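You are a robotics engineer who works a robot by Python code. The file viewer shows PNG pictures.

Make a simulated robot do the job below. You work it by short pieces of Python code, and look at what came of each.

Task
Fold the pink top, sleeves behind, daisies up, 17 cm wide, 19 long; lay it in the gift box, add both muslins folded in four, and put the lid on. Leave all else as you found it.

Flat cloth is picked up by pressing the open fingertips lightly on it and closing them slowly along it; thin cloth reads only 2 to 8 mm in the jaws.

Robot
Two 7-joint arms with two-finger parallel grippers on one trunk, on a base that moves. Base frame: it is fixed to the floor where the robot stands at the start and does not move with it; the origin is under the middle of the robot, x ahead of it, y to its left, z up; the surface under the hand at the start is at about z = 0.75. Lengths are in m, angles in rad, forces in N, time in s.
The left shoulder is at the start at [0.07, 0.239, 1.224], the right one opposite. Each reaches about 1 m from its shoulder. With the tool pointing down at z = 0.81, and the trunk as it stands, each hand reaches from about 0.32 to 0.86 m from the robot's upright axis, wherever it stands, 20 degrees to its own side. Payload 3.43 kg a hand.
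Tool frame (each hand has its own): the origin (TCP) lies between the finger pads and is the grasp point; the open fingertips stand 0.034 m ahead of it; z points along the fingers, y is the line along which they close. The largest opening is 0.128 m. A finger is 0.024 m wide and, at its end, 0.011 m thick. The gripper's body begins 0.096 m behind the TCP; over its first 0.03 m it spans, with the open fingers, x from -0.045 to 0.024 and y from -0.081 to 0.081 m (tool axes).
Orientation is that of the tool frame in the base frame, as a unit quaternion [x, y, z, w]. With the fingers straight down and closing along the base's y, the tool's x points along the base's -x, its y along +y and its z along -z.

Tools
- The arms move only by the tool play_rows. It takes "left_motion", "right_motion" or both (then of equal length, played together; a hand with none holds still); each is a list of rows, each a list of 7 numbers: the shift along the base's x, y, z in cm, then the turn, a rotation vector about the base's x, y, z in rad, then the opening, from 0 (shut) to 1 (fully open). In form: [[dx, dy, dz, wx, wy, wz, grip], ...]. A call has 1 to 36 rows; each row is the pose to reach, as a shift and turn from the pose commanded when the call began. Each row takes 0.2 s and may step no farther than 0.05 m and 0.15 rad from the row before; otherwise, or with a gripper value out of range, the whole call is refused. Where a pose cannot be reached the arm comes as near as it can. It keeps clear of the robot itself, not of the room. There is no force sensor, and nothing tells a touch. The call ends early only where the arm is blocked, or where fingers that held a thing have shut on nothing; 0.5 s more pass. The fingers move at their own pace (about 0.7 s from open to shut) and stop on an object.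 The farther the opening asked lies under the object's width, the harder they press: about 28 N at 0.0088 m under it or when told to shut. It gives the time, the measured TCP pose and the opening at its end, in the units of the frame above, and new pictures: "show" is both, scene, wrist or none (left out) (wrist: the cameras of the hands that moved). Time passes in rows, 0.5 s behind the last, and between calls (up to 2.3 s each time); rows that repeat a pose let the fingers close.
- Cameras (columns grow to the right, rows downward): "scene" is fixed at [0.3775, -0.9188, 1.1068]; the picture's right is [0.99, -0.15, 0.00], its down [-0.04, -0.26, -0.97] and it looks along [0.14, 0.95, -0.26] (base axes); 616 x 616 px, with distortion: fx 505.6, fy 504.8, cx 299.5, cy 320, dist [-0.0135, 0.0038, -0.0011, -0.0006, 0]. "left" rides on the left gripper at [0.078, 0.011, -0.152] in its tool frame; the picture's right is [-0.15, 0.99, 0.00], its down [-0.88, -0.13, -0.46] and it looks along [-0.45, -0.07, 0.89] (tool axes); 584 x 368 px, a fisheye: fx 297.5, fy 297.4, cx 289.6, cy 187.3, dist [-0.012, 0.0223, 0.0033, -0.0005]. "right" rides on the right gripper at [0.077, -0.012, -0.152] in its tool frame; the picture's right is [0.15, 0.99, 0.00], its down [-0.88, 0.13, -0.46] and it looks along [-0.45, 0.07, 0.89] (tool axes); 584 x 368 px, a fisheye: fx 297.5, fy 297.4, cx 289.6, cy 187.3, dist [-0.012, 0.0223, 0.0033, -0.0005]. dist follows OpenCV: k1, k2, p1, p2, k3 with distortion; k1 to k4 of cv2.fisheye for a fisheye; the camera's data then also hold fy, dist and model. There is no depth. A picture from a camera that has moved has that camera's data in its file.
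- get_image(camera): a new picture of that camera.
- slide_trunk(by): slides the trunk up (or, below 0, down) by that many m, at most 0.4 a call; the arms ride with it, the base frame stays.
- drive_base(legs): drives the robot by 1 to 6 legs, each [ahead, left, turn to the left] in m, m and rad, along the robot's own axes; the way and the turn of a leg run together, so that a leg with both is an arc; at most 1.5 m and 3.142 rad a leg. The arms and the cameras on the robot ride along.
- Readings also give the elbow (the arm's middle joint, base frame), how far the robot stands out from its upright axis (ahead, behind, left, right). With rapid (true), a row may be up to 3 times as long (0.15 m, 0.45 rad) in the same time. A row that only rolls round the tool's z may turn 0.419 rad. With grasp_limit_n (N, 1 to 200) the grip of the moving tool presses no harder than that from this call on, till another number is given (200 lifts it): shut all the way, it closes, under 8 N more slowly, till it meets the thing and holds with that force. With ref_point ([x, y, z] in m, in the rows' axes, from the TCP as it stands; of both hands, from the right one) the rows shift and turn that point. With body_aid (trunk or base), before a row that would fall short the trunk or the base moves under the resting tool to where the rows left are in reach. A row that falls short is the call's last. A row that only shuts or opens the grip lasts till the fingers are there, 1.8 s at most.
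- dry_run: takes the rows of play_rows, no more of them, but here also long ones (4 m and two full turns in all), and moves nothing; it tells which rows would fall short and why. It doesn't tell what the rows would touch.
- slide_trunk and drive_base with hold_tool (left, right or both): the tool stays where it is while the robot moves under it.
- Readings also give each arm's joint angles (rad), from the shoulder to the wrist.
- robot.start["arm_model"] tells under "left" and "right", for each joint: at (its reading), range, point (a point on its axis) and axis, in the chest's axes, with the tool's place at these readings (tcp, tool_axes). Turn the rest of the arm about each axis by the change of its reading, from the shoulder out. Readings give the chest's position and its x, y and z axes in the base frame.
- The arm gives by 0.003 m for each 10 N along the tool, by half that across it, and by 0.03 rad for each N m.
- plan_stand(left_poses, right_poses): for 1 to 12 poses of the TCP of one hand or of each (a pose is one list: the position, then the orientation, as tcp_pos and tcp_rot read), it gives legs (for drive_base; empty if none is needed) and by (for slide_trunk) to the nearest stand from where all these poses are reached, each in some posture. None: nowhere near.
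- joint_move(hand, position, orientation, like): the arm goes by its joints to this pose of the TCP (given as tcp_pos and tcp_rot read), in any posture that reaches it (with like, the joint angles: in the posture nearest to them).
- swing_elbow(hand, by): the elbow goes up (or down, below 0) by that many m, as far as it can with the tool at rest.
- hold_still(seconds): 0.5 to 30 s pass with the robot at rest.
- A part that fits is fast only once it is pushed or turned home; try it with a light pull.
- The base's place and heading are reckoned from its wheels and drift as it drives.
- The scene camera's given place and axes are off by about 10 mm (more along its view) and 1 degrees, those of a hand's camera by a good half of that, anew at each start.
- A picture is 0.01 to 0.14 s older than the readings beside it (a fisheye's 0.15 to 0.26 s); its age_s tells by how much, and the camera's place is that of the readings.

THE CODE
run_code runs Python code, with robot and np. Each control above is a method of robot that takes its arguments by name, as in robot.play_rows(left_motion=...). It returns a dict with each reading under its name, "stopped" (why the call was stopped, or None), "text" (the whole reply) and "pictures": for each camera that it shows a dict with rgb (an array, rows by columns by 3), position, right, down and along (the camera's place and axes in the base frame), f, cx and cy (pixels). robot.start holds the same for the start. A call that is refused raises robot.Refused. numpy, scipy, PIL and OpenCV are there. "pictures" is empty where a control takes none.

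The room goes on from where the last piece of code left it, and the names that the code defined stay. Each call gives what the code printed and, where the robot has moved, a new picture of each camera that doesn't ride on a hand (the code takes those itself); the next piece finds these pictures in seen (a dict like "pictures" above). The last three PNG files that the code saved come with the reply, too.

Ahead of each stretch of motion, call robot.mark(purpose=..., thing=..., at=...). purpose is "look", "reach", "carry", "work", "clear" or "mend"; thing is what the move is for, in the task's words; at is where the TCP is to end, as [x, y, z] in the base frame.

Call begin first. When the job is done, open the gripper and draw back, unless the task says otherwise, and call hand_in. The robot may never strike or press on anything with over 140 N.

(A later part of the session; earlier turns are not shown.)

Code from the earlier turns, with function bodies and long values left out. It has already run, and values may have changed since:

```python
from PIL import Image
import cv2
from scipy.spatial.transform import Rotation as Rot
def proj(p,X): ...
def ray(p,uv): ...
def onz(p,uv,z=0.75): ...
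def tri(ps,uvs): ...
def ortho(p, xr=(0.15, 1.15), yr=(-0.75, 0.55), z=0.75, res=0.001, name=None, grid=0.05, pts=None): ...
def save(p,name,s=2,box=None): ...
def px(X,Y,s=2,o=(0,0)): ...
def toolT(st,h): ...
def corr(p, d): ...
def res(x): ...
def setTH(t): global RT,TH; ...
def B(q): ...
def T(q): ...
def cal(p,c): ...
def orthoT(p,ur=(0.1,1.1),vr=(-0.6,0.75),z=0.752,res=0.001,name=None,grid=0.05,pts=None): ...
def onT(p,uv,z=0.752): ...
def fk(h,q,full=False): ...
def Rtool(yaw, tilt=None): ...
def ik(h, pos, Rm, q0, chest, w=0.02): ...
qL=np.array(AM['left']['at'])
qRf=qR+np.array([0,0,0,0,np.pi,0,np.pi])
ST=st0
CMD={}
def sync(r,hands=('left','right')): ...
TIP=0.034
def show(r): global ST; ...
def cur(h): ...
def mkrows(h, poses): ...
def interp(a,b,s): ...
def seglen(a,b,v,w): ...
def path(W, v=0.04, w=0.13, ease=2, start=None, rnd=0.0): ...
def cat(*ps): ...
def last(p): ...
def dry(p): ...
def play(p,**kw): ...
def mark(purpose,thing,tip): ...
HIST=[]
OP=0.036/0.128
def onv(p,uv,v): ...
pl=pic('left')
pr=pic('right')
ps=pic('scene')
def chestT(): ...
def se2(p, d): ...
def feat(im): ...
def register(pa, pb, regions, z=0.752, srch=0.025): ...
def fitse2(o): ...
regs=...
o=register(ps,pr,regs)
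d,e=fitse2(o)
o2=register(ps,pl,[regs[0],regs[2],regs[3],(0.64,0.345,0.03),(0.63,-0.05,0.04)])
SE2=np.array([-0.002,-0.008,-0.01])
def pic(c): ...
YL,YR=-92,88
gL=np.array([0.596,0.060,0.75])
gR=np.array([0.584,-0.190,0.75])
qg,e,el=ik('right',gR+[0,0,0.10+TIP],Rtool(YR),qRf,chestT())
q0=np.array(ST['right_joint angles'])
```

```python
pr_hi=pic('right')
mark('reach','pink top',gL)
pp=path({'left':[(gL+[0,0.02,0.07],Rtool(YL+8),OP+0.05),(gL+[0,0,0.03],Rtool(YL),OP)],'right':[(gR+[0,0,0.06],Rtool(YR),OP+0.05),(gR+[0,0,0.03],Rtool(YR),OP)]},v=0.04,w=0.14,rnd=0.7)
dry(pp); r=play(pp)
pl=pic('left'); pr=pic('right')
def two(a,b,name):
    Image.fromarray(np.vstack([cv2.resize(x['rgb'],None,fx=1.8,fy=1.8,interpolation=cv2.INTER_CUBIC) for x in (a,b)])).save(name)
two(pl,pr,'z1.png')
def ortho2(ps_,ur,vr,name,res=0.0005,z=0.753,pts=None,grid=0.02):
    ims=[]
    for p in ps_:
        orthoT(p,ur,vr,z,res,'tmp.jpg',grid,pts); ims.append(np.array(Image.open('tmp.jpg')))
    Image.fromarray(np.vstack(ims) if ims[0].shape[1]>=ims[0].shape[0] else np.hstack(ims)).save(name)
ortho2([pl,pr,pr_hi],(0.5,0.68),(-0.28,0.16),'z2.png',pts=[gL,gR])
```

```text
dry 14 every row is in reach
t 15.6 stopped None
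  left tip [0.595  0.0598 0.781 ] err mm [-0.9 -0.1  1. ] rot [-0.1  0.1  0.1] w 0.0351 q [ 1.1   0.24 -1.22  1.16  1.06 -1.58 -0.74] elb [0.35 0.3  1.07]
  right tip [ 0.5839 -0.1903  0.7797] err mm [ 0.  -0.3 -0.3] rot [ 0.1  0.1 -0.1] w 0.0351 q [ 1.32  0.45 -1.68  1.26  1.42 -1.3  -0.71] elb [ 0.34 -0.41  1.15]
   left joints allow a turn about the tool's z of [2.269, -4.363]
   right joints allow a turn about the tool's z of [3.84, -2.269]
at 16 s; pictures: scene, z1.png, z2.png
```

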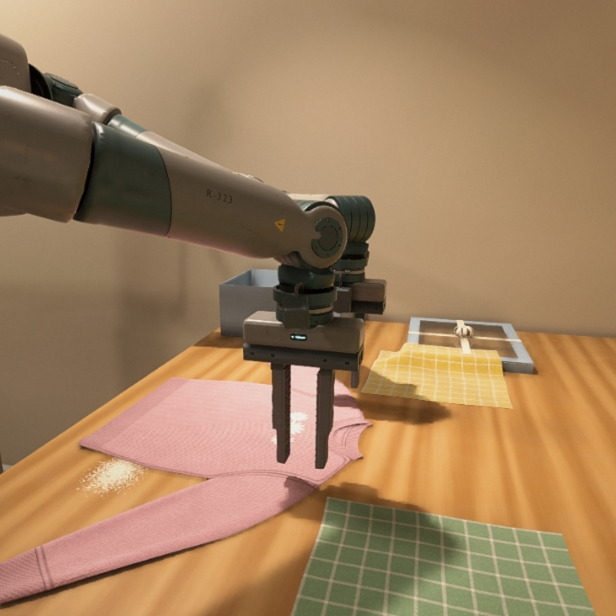

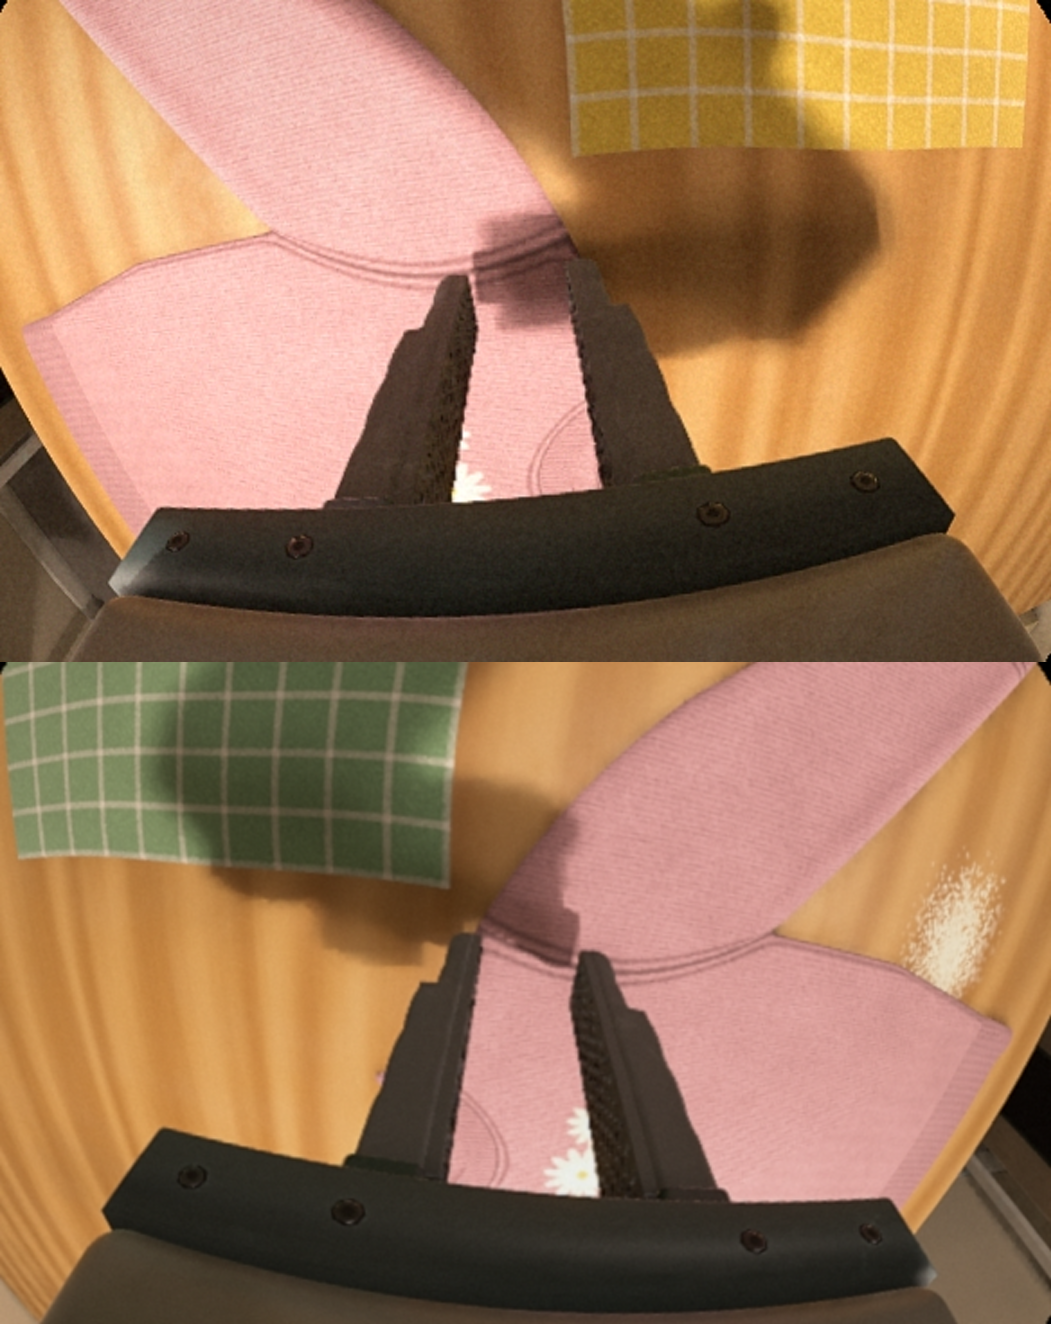

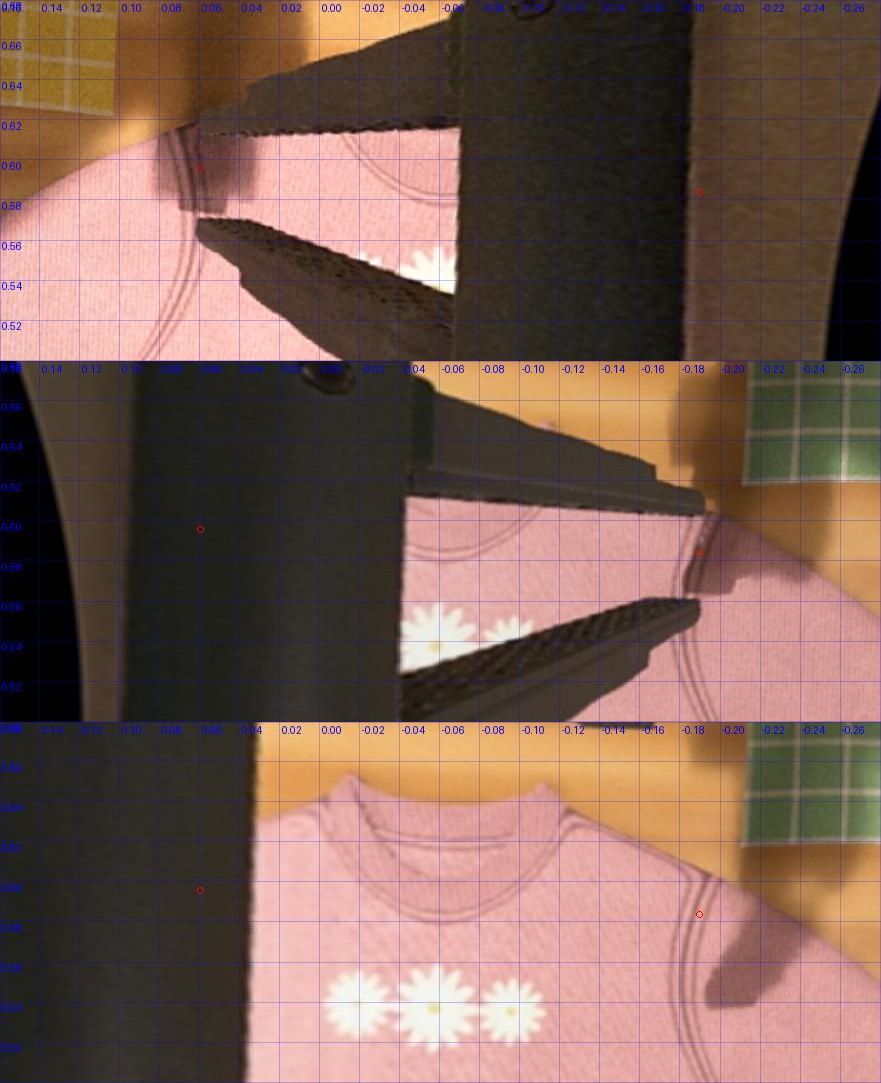

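```python
gL=np.array([0.596,0.063,0.7495]); gR=np.array([0.584,-0.187,0.7495])
pp=path({'left':[(gL,Rtool(YL),OP)],'right':[(gR,Rtool(YR),OP)]},v=0.014,ease=2)
r=play(pp); print(len(pp['left']))
pl=pic('left'); pr=pic('right'); two(pl,pr,'z1.png'); ps=pic('scene'); save(ps,'z2.png',6,box=(240,380,400,520))
r=robot.get_image(camera='scene'); print(r['text'])
```

```text
t 17.0 stopped None
  left tip [0.5942 0.0629 0.7527] err mm [-1.7 -0.1  3.2] rot [-0.1  0.1  0.1] w 0.0351 q [ 1.07  0.23 -1.23  1.12  1.04 -1.53 -0.77] elb [0.34 0.29 1.05]
  right tip [ 0.5838 -0.1874  0.7517] err mm [-0.1 -0.5  2.2] rot [ 0.1  0.2 -0.1] w 0.0351 q [ 1.28  0.42 -1.68  1.22  1.4  -1.27 -0.73] elb [ 0.34 -0.4   1.13]
   left joints allow a turn about the tool's z of [2.269, -4.363]
   right joints allow a turn about the tool's z of [3.84, -2.269]
5
taken
at 17 s; pictures: scene, z1.png, z2.png
```

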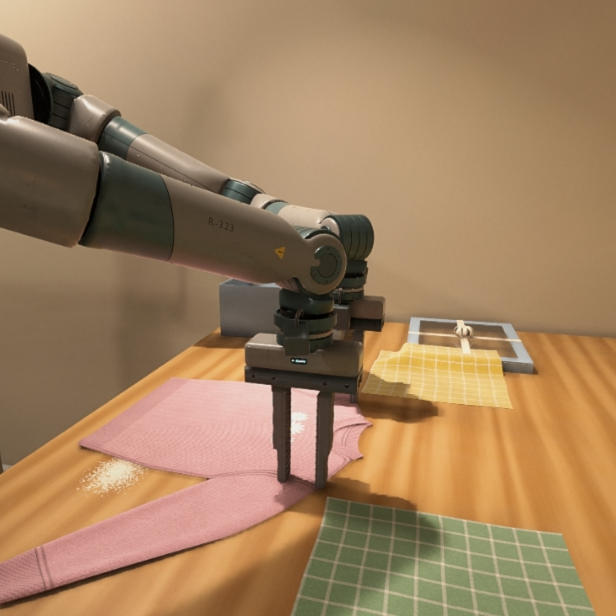

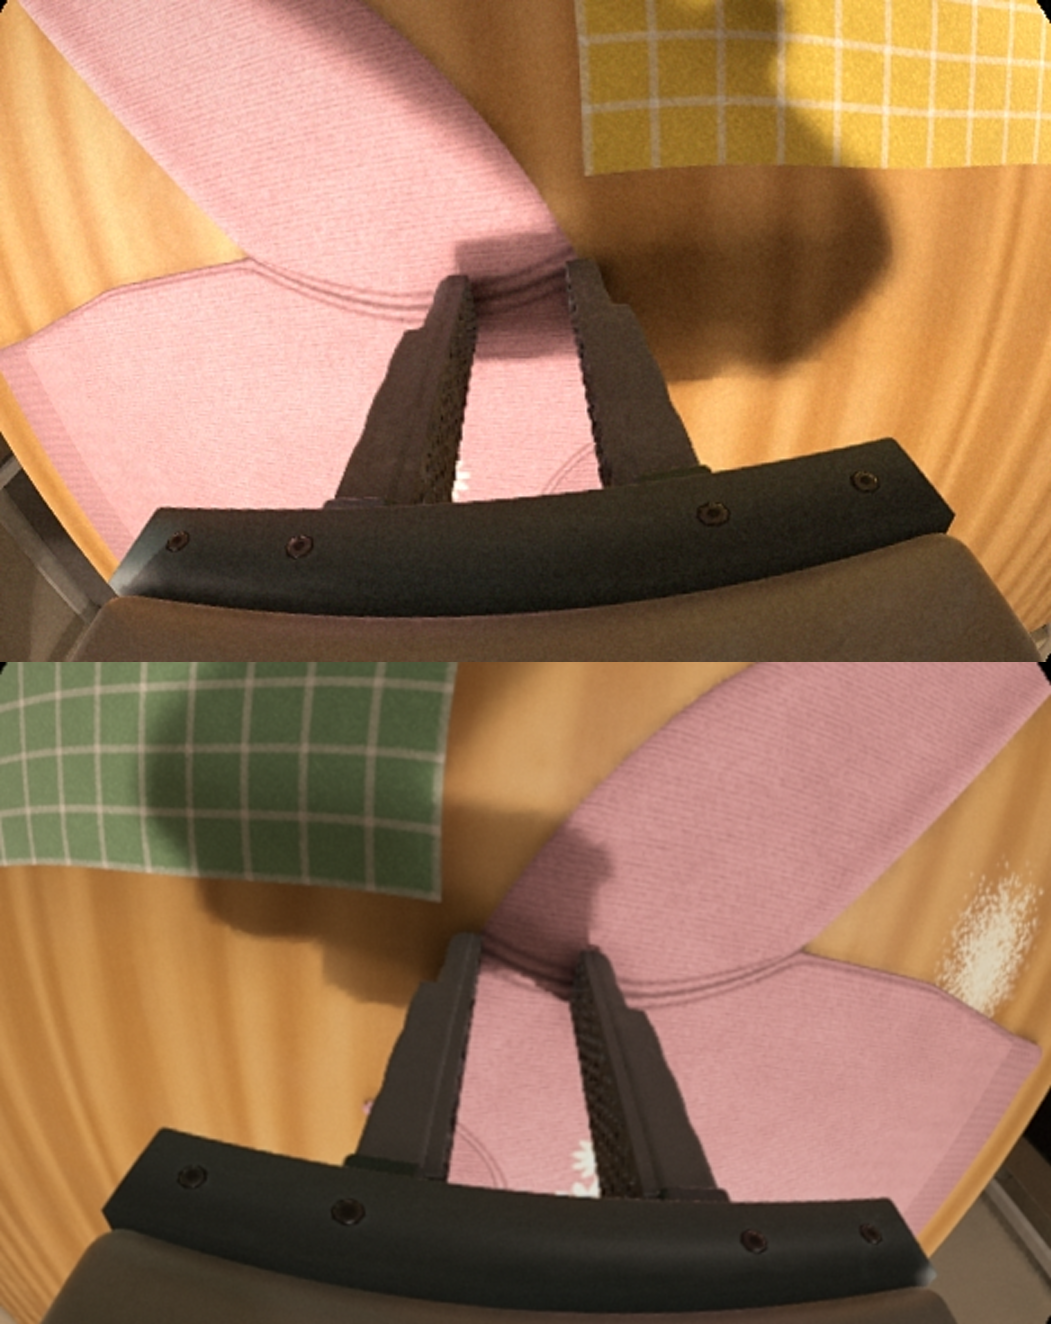

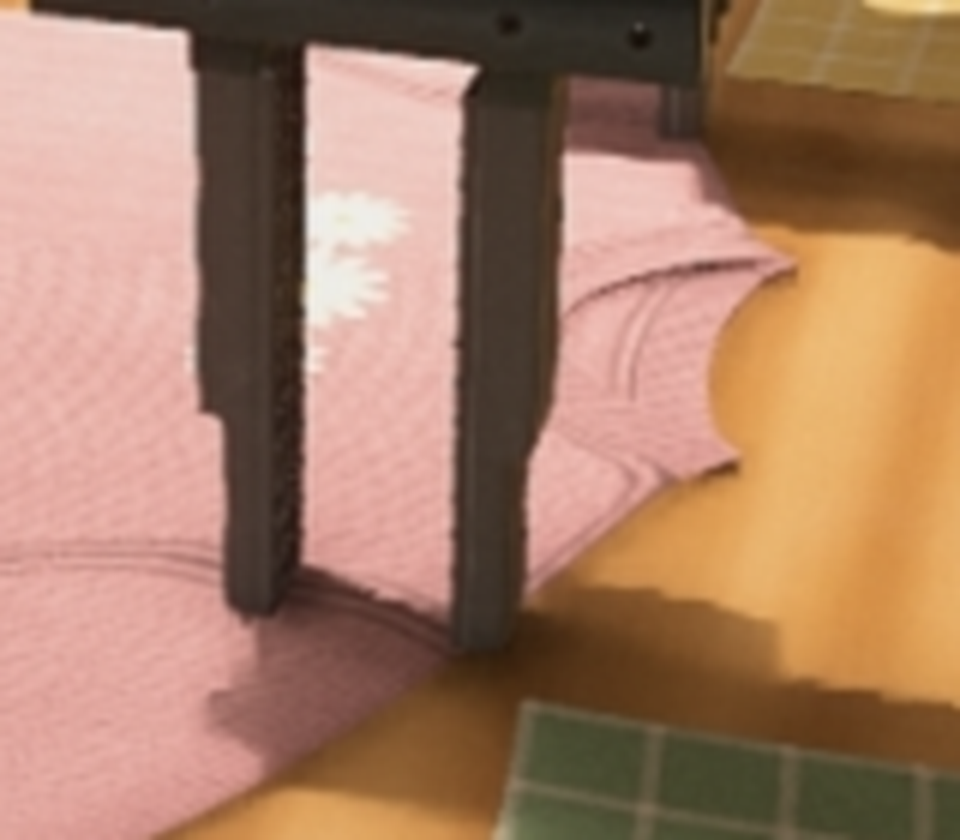

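```python
def close(hs,n=4):
    out={}
    for h in hs:
        p,Rm,g=cur(h); out[h]=[(p,Rm,float(x)) for x in np.linspace(g,0.11,n+1)[1:]]+[(p,Rm,0.0)]*3
    return out
mark('work','pink top',(0.30,0.165,0.76))
pc=close(['left','right'])
pl_=path({'left':[(gL+[-0.03,0.004,0.05],Rtool(YL),0)],'right':[(gR+[-0.03,0.004,0.05],Rtool(YR),0)]},v=0.025,start=last(pc))
r=play(cat(pc,pl_))
pl=pic('left'); pr=pic('right'); two(pl,pr,'z1.png'); ps=pic('scene'); save(ps,'z2.png',4,box=(160,330,420,540))
```

```text
t 25.2 stopped None
  left tip [0.5643 0.0671 0.8008] err mm [-1.8  0.2  1.3] rot [-0.1 -0.2  0.1] w 0.0057 q [ 1.09  0.31 -1.23  1.35  1.08 -1.64 -0.63] elb [0.34 0.33 1.07]
  right tip [ 0.554  -0.1833  0.7997] err mm [ 0.2 -0.4  0.2] rot [ 0.3  0.2 -0.3] w 0.0038 q [ 1.35  0.5  -1.68  1.43  1.41 -1.33 -0.6 ] elb [ 0.33 -0.43  1.16]
   left joints allow a turn about the tool's z of [2.443, -4.014]
   right joints allow a turn about the tool's z of [3.665, -2.269]
at 25 s; pictures: scene, z1.png, z2.png
```

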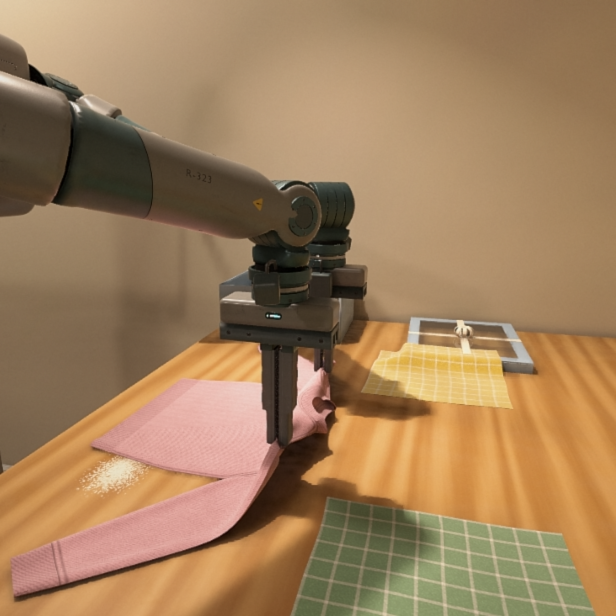

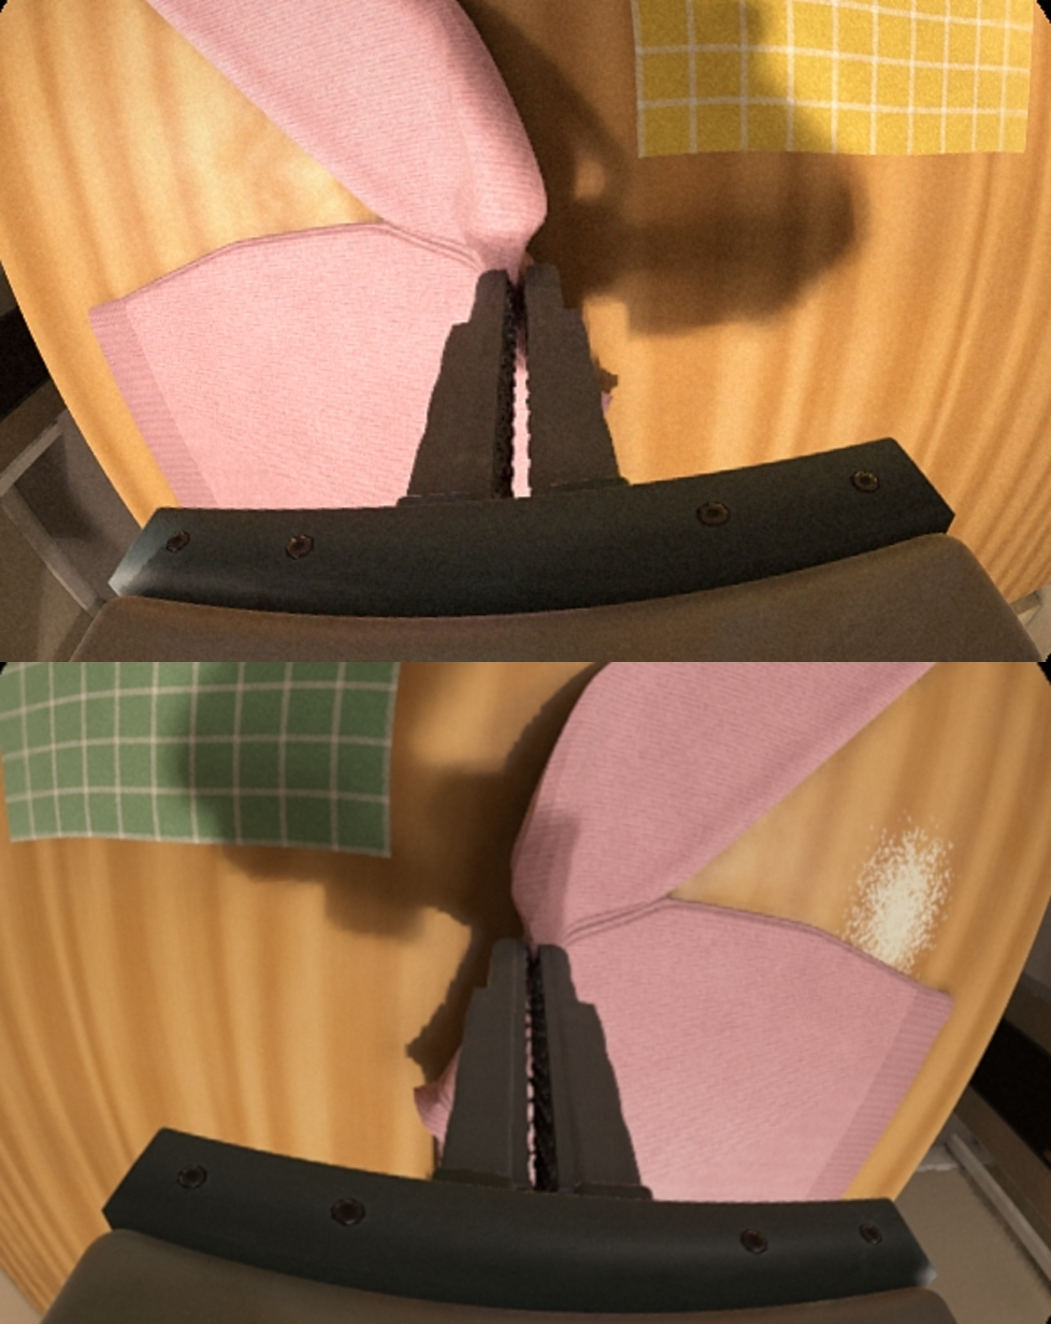

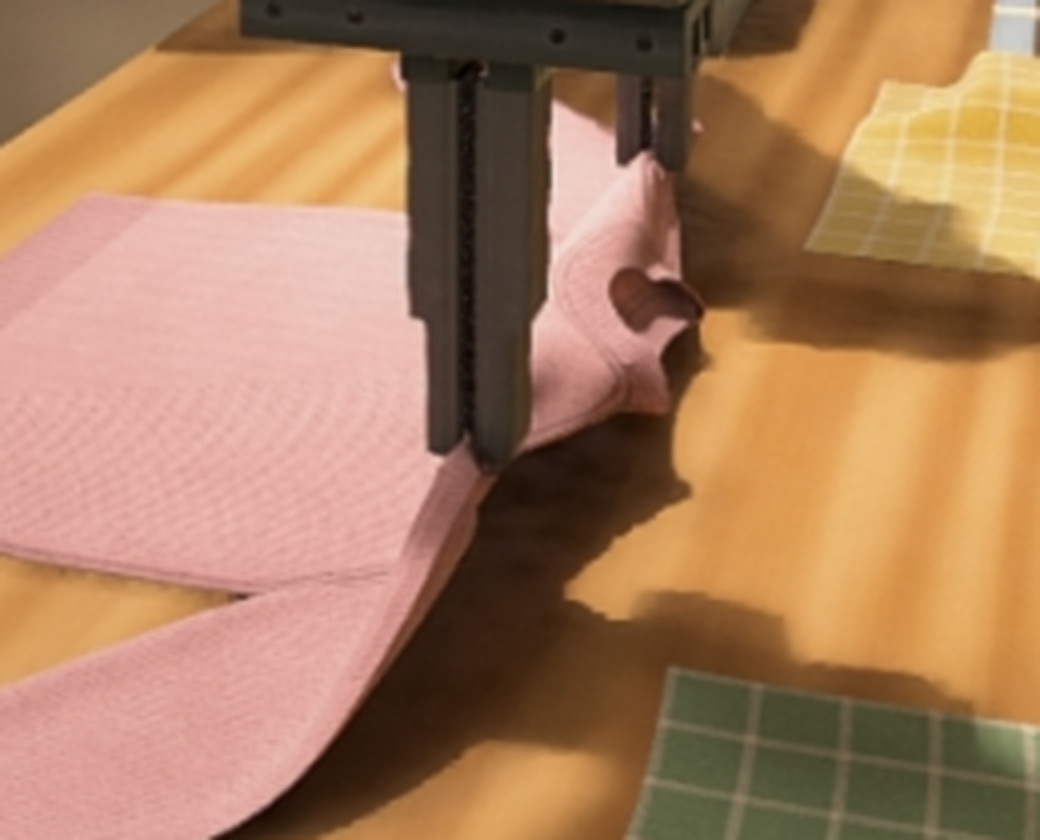

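```python
def pair(u,vc,z,sep,yaw=0,tilt=None,g=0):
    d=Rot.from_euler('z',yaw,degrees=True).apply([0,sep/2,0]); c=np.array([u,vc,z])
    return (c+d,Rtool(-90+yaw,tilt),g),(c-d,Rtool(90+yaw,tilt),g)
def pairs(L_): return {'left':[a for a,b in L_],'right':[b for a,b in L_]}
W=pairs([pair(0.50,-0.04,0.90,0.255,-2),pair(0.42,-0.01,1.01,0.258,-1),pair(0.385,0.02,1.09,0.258),pair(0.41,0.04,1.14,0.258)])
pp=path(W,v=0.032,rnd=1.0)
dry(pp)
def sim(pp,step=3):
    for h in pp:
        q=np.array(ST[h+'_joint angles']); els=[]; worst=0
        for p,Rm,g in pp[h][::step]+[pp[h][-1]]:
            q,e,el=ik(h,np.asarray(p)-Rm[:,2]*TIP,Rm,q,chestT()); els.append(el); worst=max(worst,e)
        els=np.array(els); print(h,'q',q.round(2),'elbow min',els.min(0).round(2),'max',els.max(0).round(2),'err',round(worst,4))
sim(pp)
```

```text
dry 15 every row is in reach
left q [ 2.04  0.67 -1.74  1.97  1.96 -1.55 -0.31] elbow min [0.28 0.34 1.15] max [0.37 0.48 1.4 ] err 0.0
right q [ 2.02  0.5  -1.71  1.91  1.97 -1.52 -0.2 ] elbow min [ 0.31 -0.46  1.15] max [ 0.33 -0.41  1.42] err 0.0
at 25 s; pictures: scene
```

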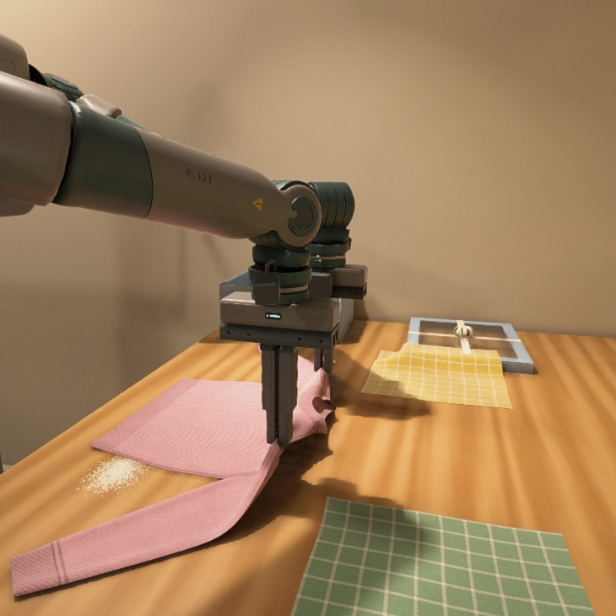

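```python
def pair(u,vc,z,sep,yaw=0,tilt=None,g=0,toe=0):
    d=Rot.from_euler('z',yaw,degrees=True).apply([0,sep/2,0]); c=np.array([u,vc,z])
    return (c+d,Rtool(-90+yaw-toe,tilt),g),(c-d,Rtool(90+yaw+toe,tilt),g)
W=pairs([pair(0.51,-0.04,0.90,0.255,-2,toe=5),pair(0.46,-0.01,1.01,0.258,-1,toe=10),pair(0.44,0.02,1.09,0.258,toe=15),pair(0.45,0.04,1.135,0.258,toe=15)])
pp=path(W,v=0.028,rnd=1.0)
r=play(pp)
pl=pic('left'); pr=pic('right'); two(pl,pr,'z1.png'); ps=pic('scene'); save(ps,'z2.png',3,box=(100,120,420,500))
```

```text
t 29.2 stopped None
  left tip [0.4489 0.1696 1.1368] err mm [-0.9  0.8  1.8] rot [-0.3  0.3  0.2] w 0.0055 q [ 1.79  0.68 -1.42  1.88  1.83 -1.78 -0.56] elb [0.32 0.47 1.33]
  right tip [ 0.4499 -0.0885  1.1351] err mm [0.1 0.5 0.1] rot [ 0.1  0.2 -0.2] w 0.0036 q [ 1.81  0.44 -1.46  1.77  1.83 -1.73 -0.49] elb [ 0.34 -0.4   1.35]
   left joints allow a turn about the tool's z of [2.443, -3.665]
   right joints allow a turn about the tool's z of [4.014, -2.443]
at 31 s; pictures: scene, z1.png, z2.png
```

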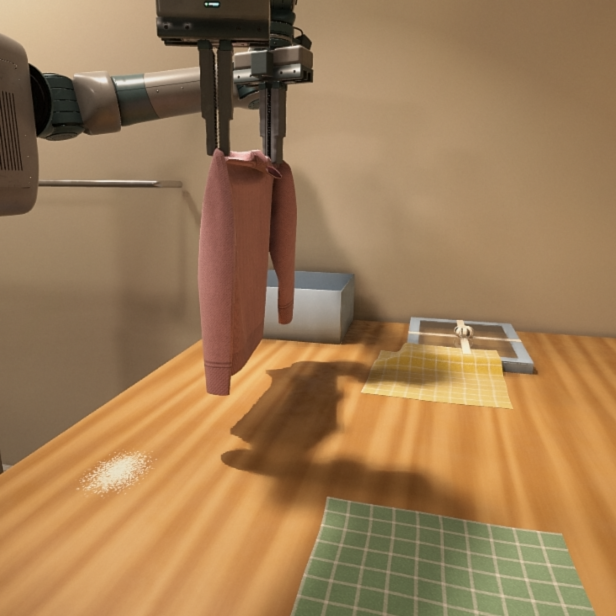

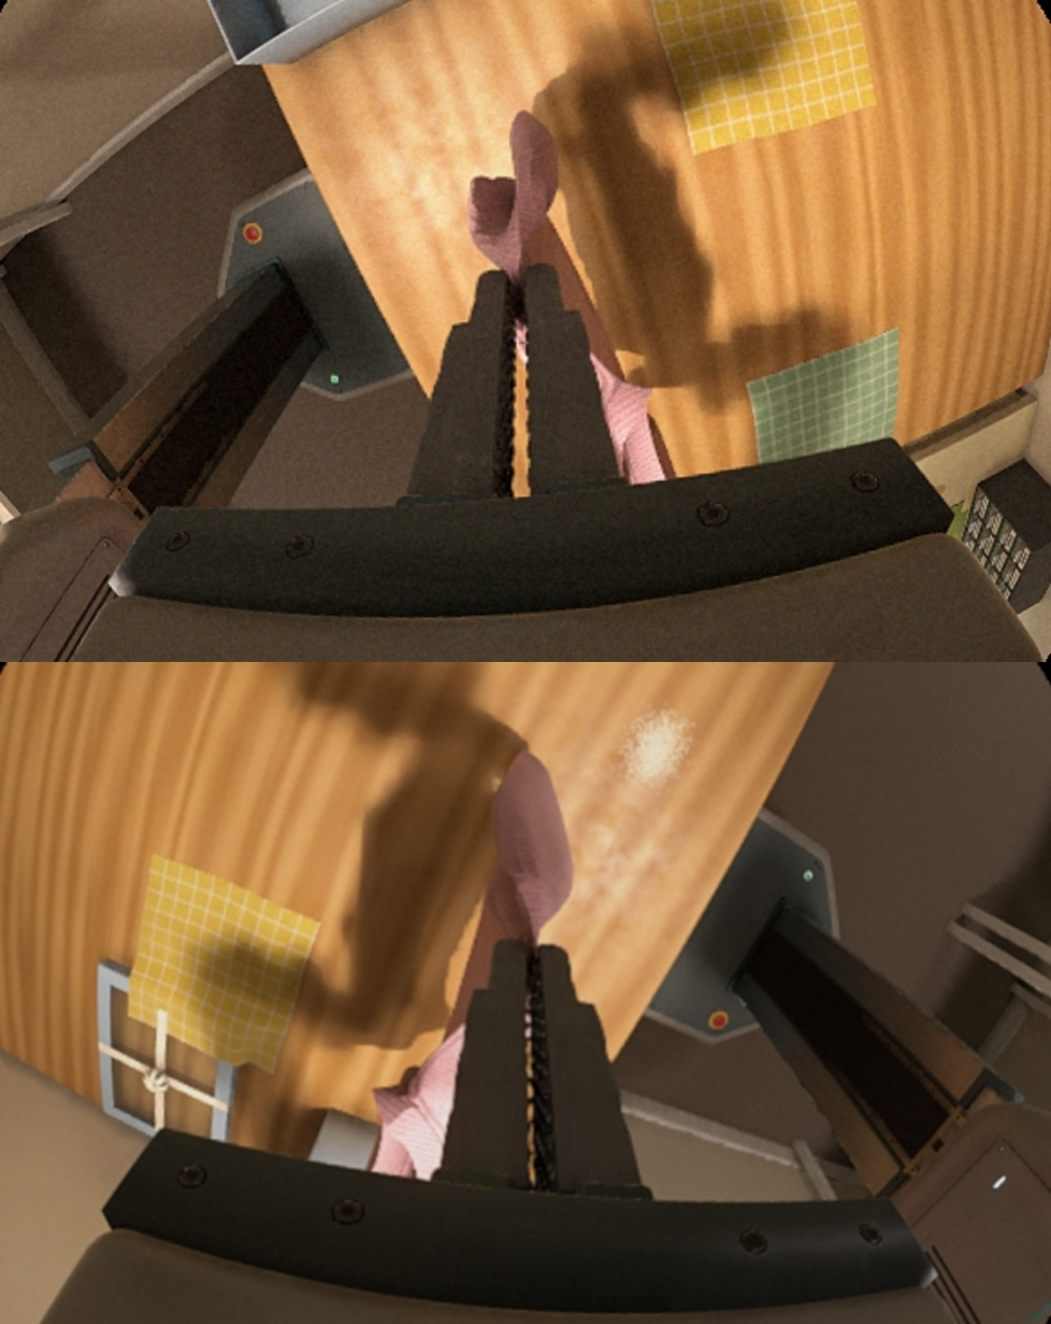

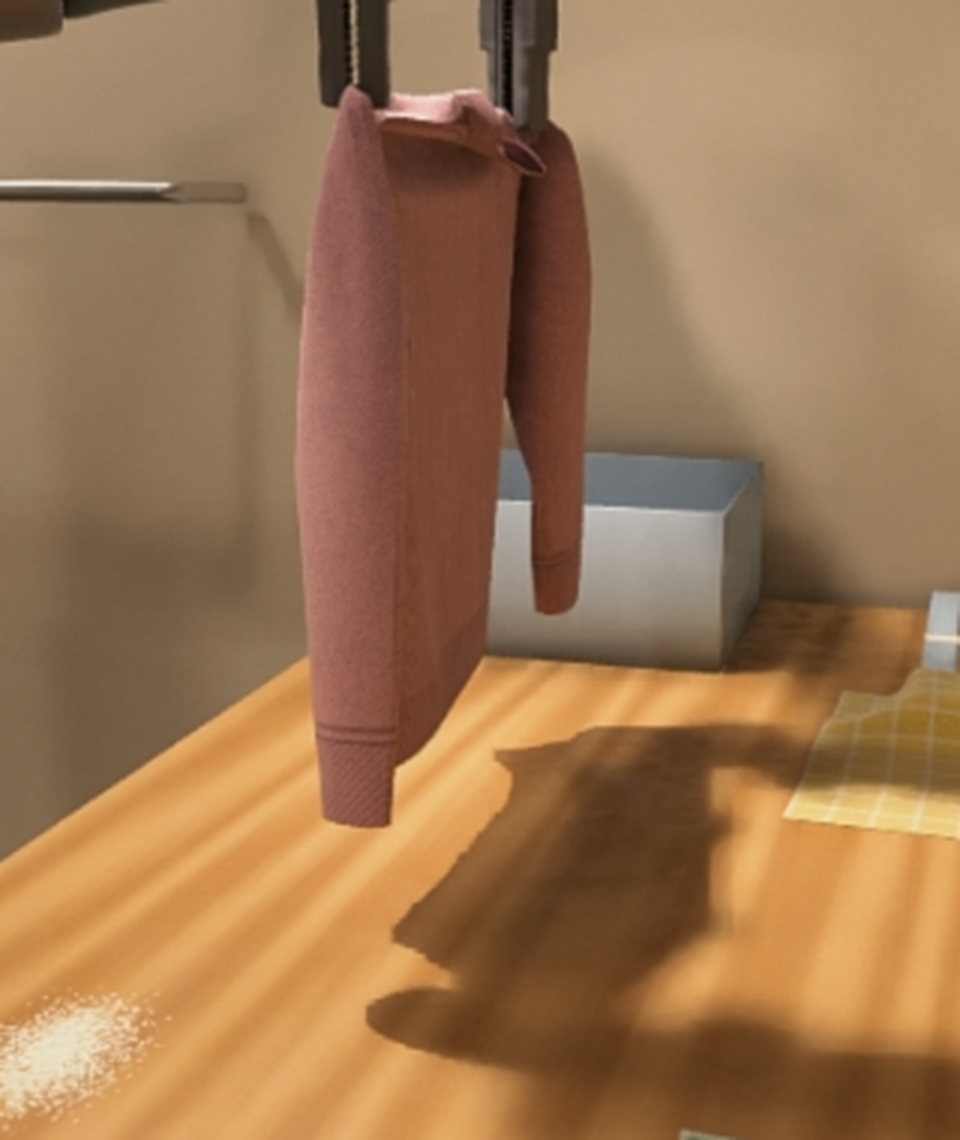

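```python
VC=0.04
W=pairs([pair(0.56,VC,1.125,0.258,toe=15),pair(0.632,VC,1.11,0.258,toe=15)])
p1=path(W,v=0.025,rnd=1.0)
W=pairs([pair(0.60,VC,1.062,0.258,toe=13),pair(0.50,VC,0.975,0.258,toe=8,tilt=[0,-8,0]),pair(0.39,VC,0.865,0.258,toe=3,tilt=[0,-20,0]),pair(0.32,VC,0.79,0.258,tilt=[0,-28,0]),pair(0.29,VC,0.765,0.258,tilt=[0,-30,0])])
print(W['left'][-1][1][:,2])
p2=path(W,v=0.025,rnd=1.0,start=last(p1))
pp=cat(p1,p2); dry(pp); sim(pp)
```

```text
[ 0.5        0.        -0.8660254]
dry 33 every row is in reach
left q [ 0.59  0.74 -1.48  2.47  0.13 -1.74 -0.04] elbow min [0.15 0.36 0.97] max [0.36 0.51 1.4 ] err 0.0
right q [ 0.93  0.48 -1.87  2.4   0.27 -1.82  0.34] elbow min [ 0.27 -0.42  1.01] max [ 0.37 -0.3   1.4 ] err 0.0
at 34 s; pictures: scene
```

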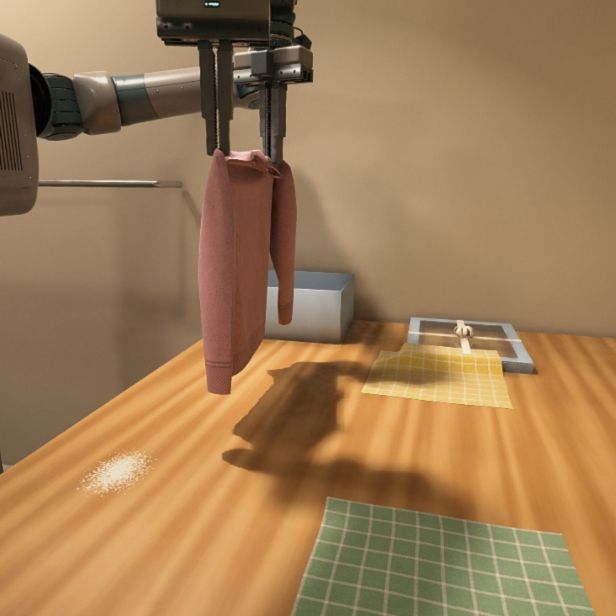

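```python
mark('work','pink top',(0.29,0.169,0.765))
r=play(pp)
pl=pic('left'); pr=pic('right'); two(pl,pr,'z1.png'); ps=pic('scene'); save(ps,'z2.png',3.5,box=(40,280,420,500))
orthoT(ps,(0.15,0.8),(-0.35,0.45),name='z3.png',res=0.0008)
```

```text
t 41.5 stopped None
  left tip [0.2886 0.169  0.7666] err mm [-1.4  0.2  1.7] rot [-0.2  0.  -0.3] w 0.0055 q [ 0.96  0.72 -1.95  2.5   0.18 -1.7   0.32] elb [0.25 0.49 1.04]
  right tip [ 0.2899 -0.0886  0.7659] err mm [0.3 0.4 1.1] rot [0.1 0.6 0.1] w 0.0036 q [ 1.1   0.4  -2.04  2.39  0.35 -1.75  0.51] elb [ 0.3  -0.39  1.05]
   left joints allow a turn about the tool's z of [3.84, -4.538]
   right joints allow a turn about the tool's z of [4.363, -4.014]
at 41 s; pictures: scene, z1.png, z2.png, z3.png
```

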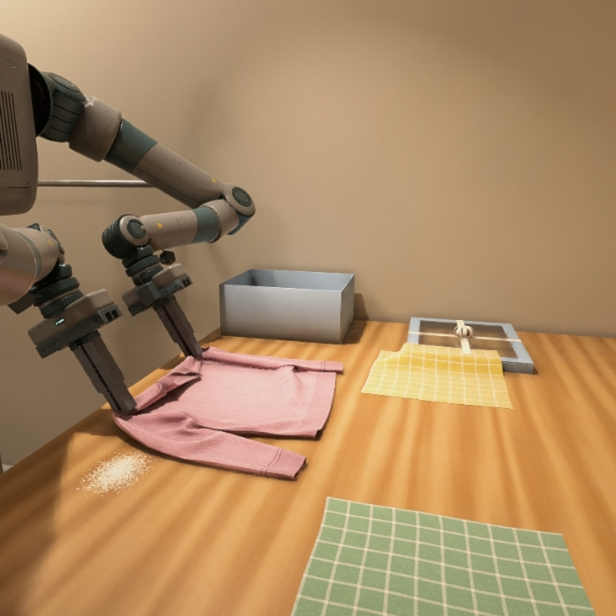

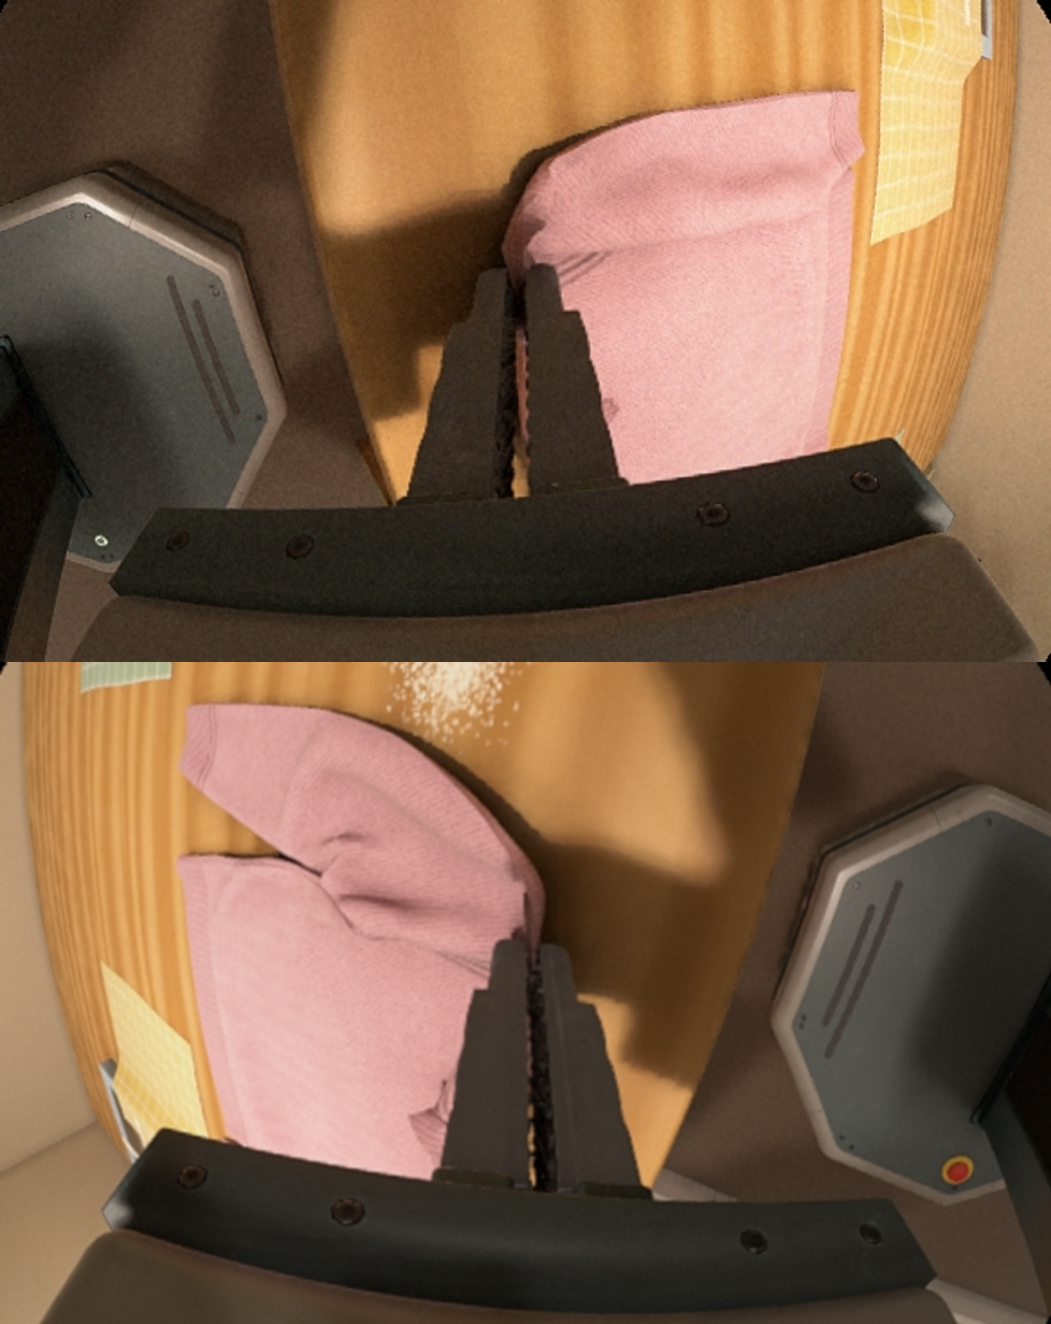

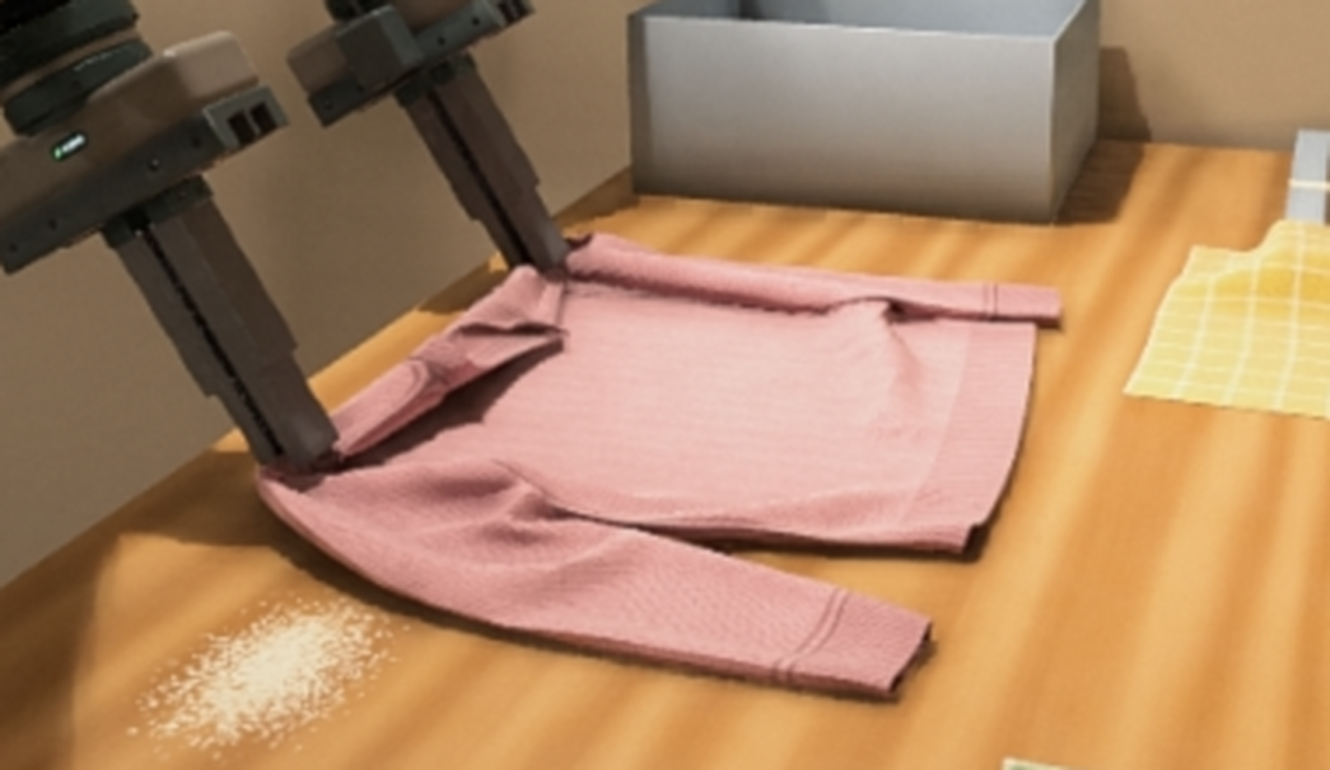

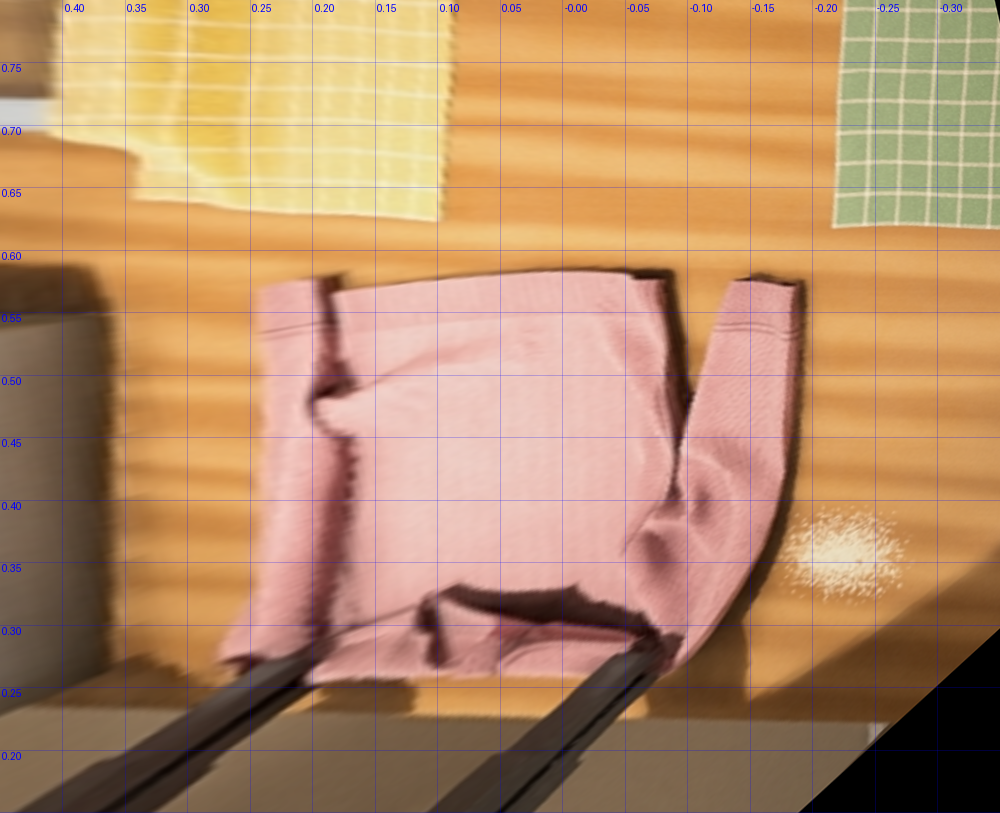

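```python
mark('work','pink top',(0.248,0.169,0.762))
keep=dict(CMD)
r=robot.slide_trunk(by=0.07,hold_tool='both'); print(r['stopped']); show(r); sync(r)
W=pairs([pair(0.268,VC,0.772,0.258,tilt=[0,-38,0]),pair(0.247,VC,0.763,0.258,tilt=[0,-45,0])])
pp=path(W,v=0.02,w=0.1,rnd=0.7); dry(pp); sim(pp,2)
r=play(pp)
pl=pic('left'); pr=pic('right'); two(pl,pr,'z1.png'); ps=pic('scene'); save(ps,'z2.png',3.5,box=(0,280,380,500))
orthoT(ps,(0.15,0.8),(-0.35,0.45),name='z3.png',res=0.0008)
```

```text
None
t 43.1 stopped None
  left tip [0.2886 0.1685 0.7655] err mm [-1.4 -0.3  0.5] rot [-0.1 -0.  -0.3] w 0.0055 q [ 0.87  0.7  -2.    2.32  0.06 -1.56  0.34] elb [0.23 0.49 1.09]
  right tip [ 0.2898 -0.0886  0.7653] err mm [-0.   0.3  0.4] rot [0.2 0.3 0.1] w 0.0036 q [ 1.02  0.4  -2.12  2.23  0.22 -1.63  0.51] elb [ 0.29 -0.39  1.09]
dry 5 every row is in reach
left q [-0.3   0.57 -0.86  2.29 -0.56 -1.25 -0.49] elbow min [-0.13  0.43  0.94] max [-0.03  0.46  0.95] err 0.0
right q [-0.31  0.34 -0.88  2.22 -0.66 -1.29 -0.62] elbow min [-0.15 -0.36  0.9 ] max [-0.08 -0.32  0.92] err 0.0
t 44.7 stopped None
  left tip [0.2471 0.1691 0.7638] err mm [0.2 0.1 0.9] rot [0.  0.1 0. ] w 0.0055 q [ 0.65  0.67 -2.07  2.31 -0.43 -1.76  0.37] elb [0.17 0.48 1.03]
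  right tip [ 0.247  -0.0887  0.7633] err mm [0.  0.2 0.4] rot [0.1 0.  0.1] w 0.0036 q [ 0.8   0.35 -2.22  2.22 -0.22 -1.91  0.53] elb [ 0.23 -0.37  1.02]
   left joints allow a turn about the tool's z of [3.84, -4.363]
   right joints allow a turn about the tool's z of [4.014, -4.014]
at 45 s; pictures: scene, z1.png, z2.png, z3.png
```

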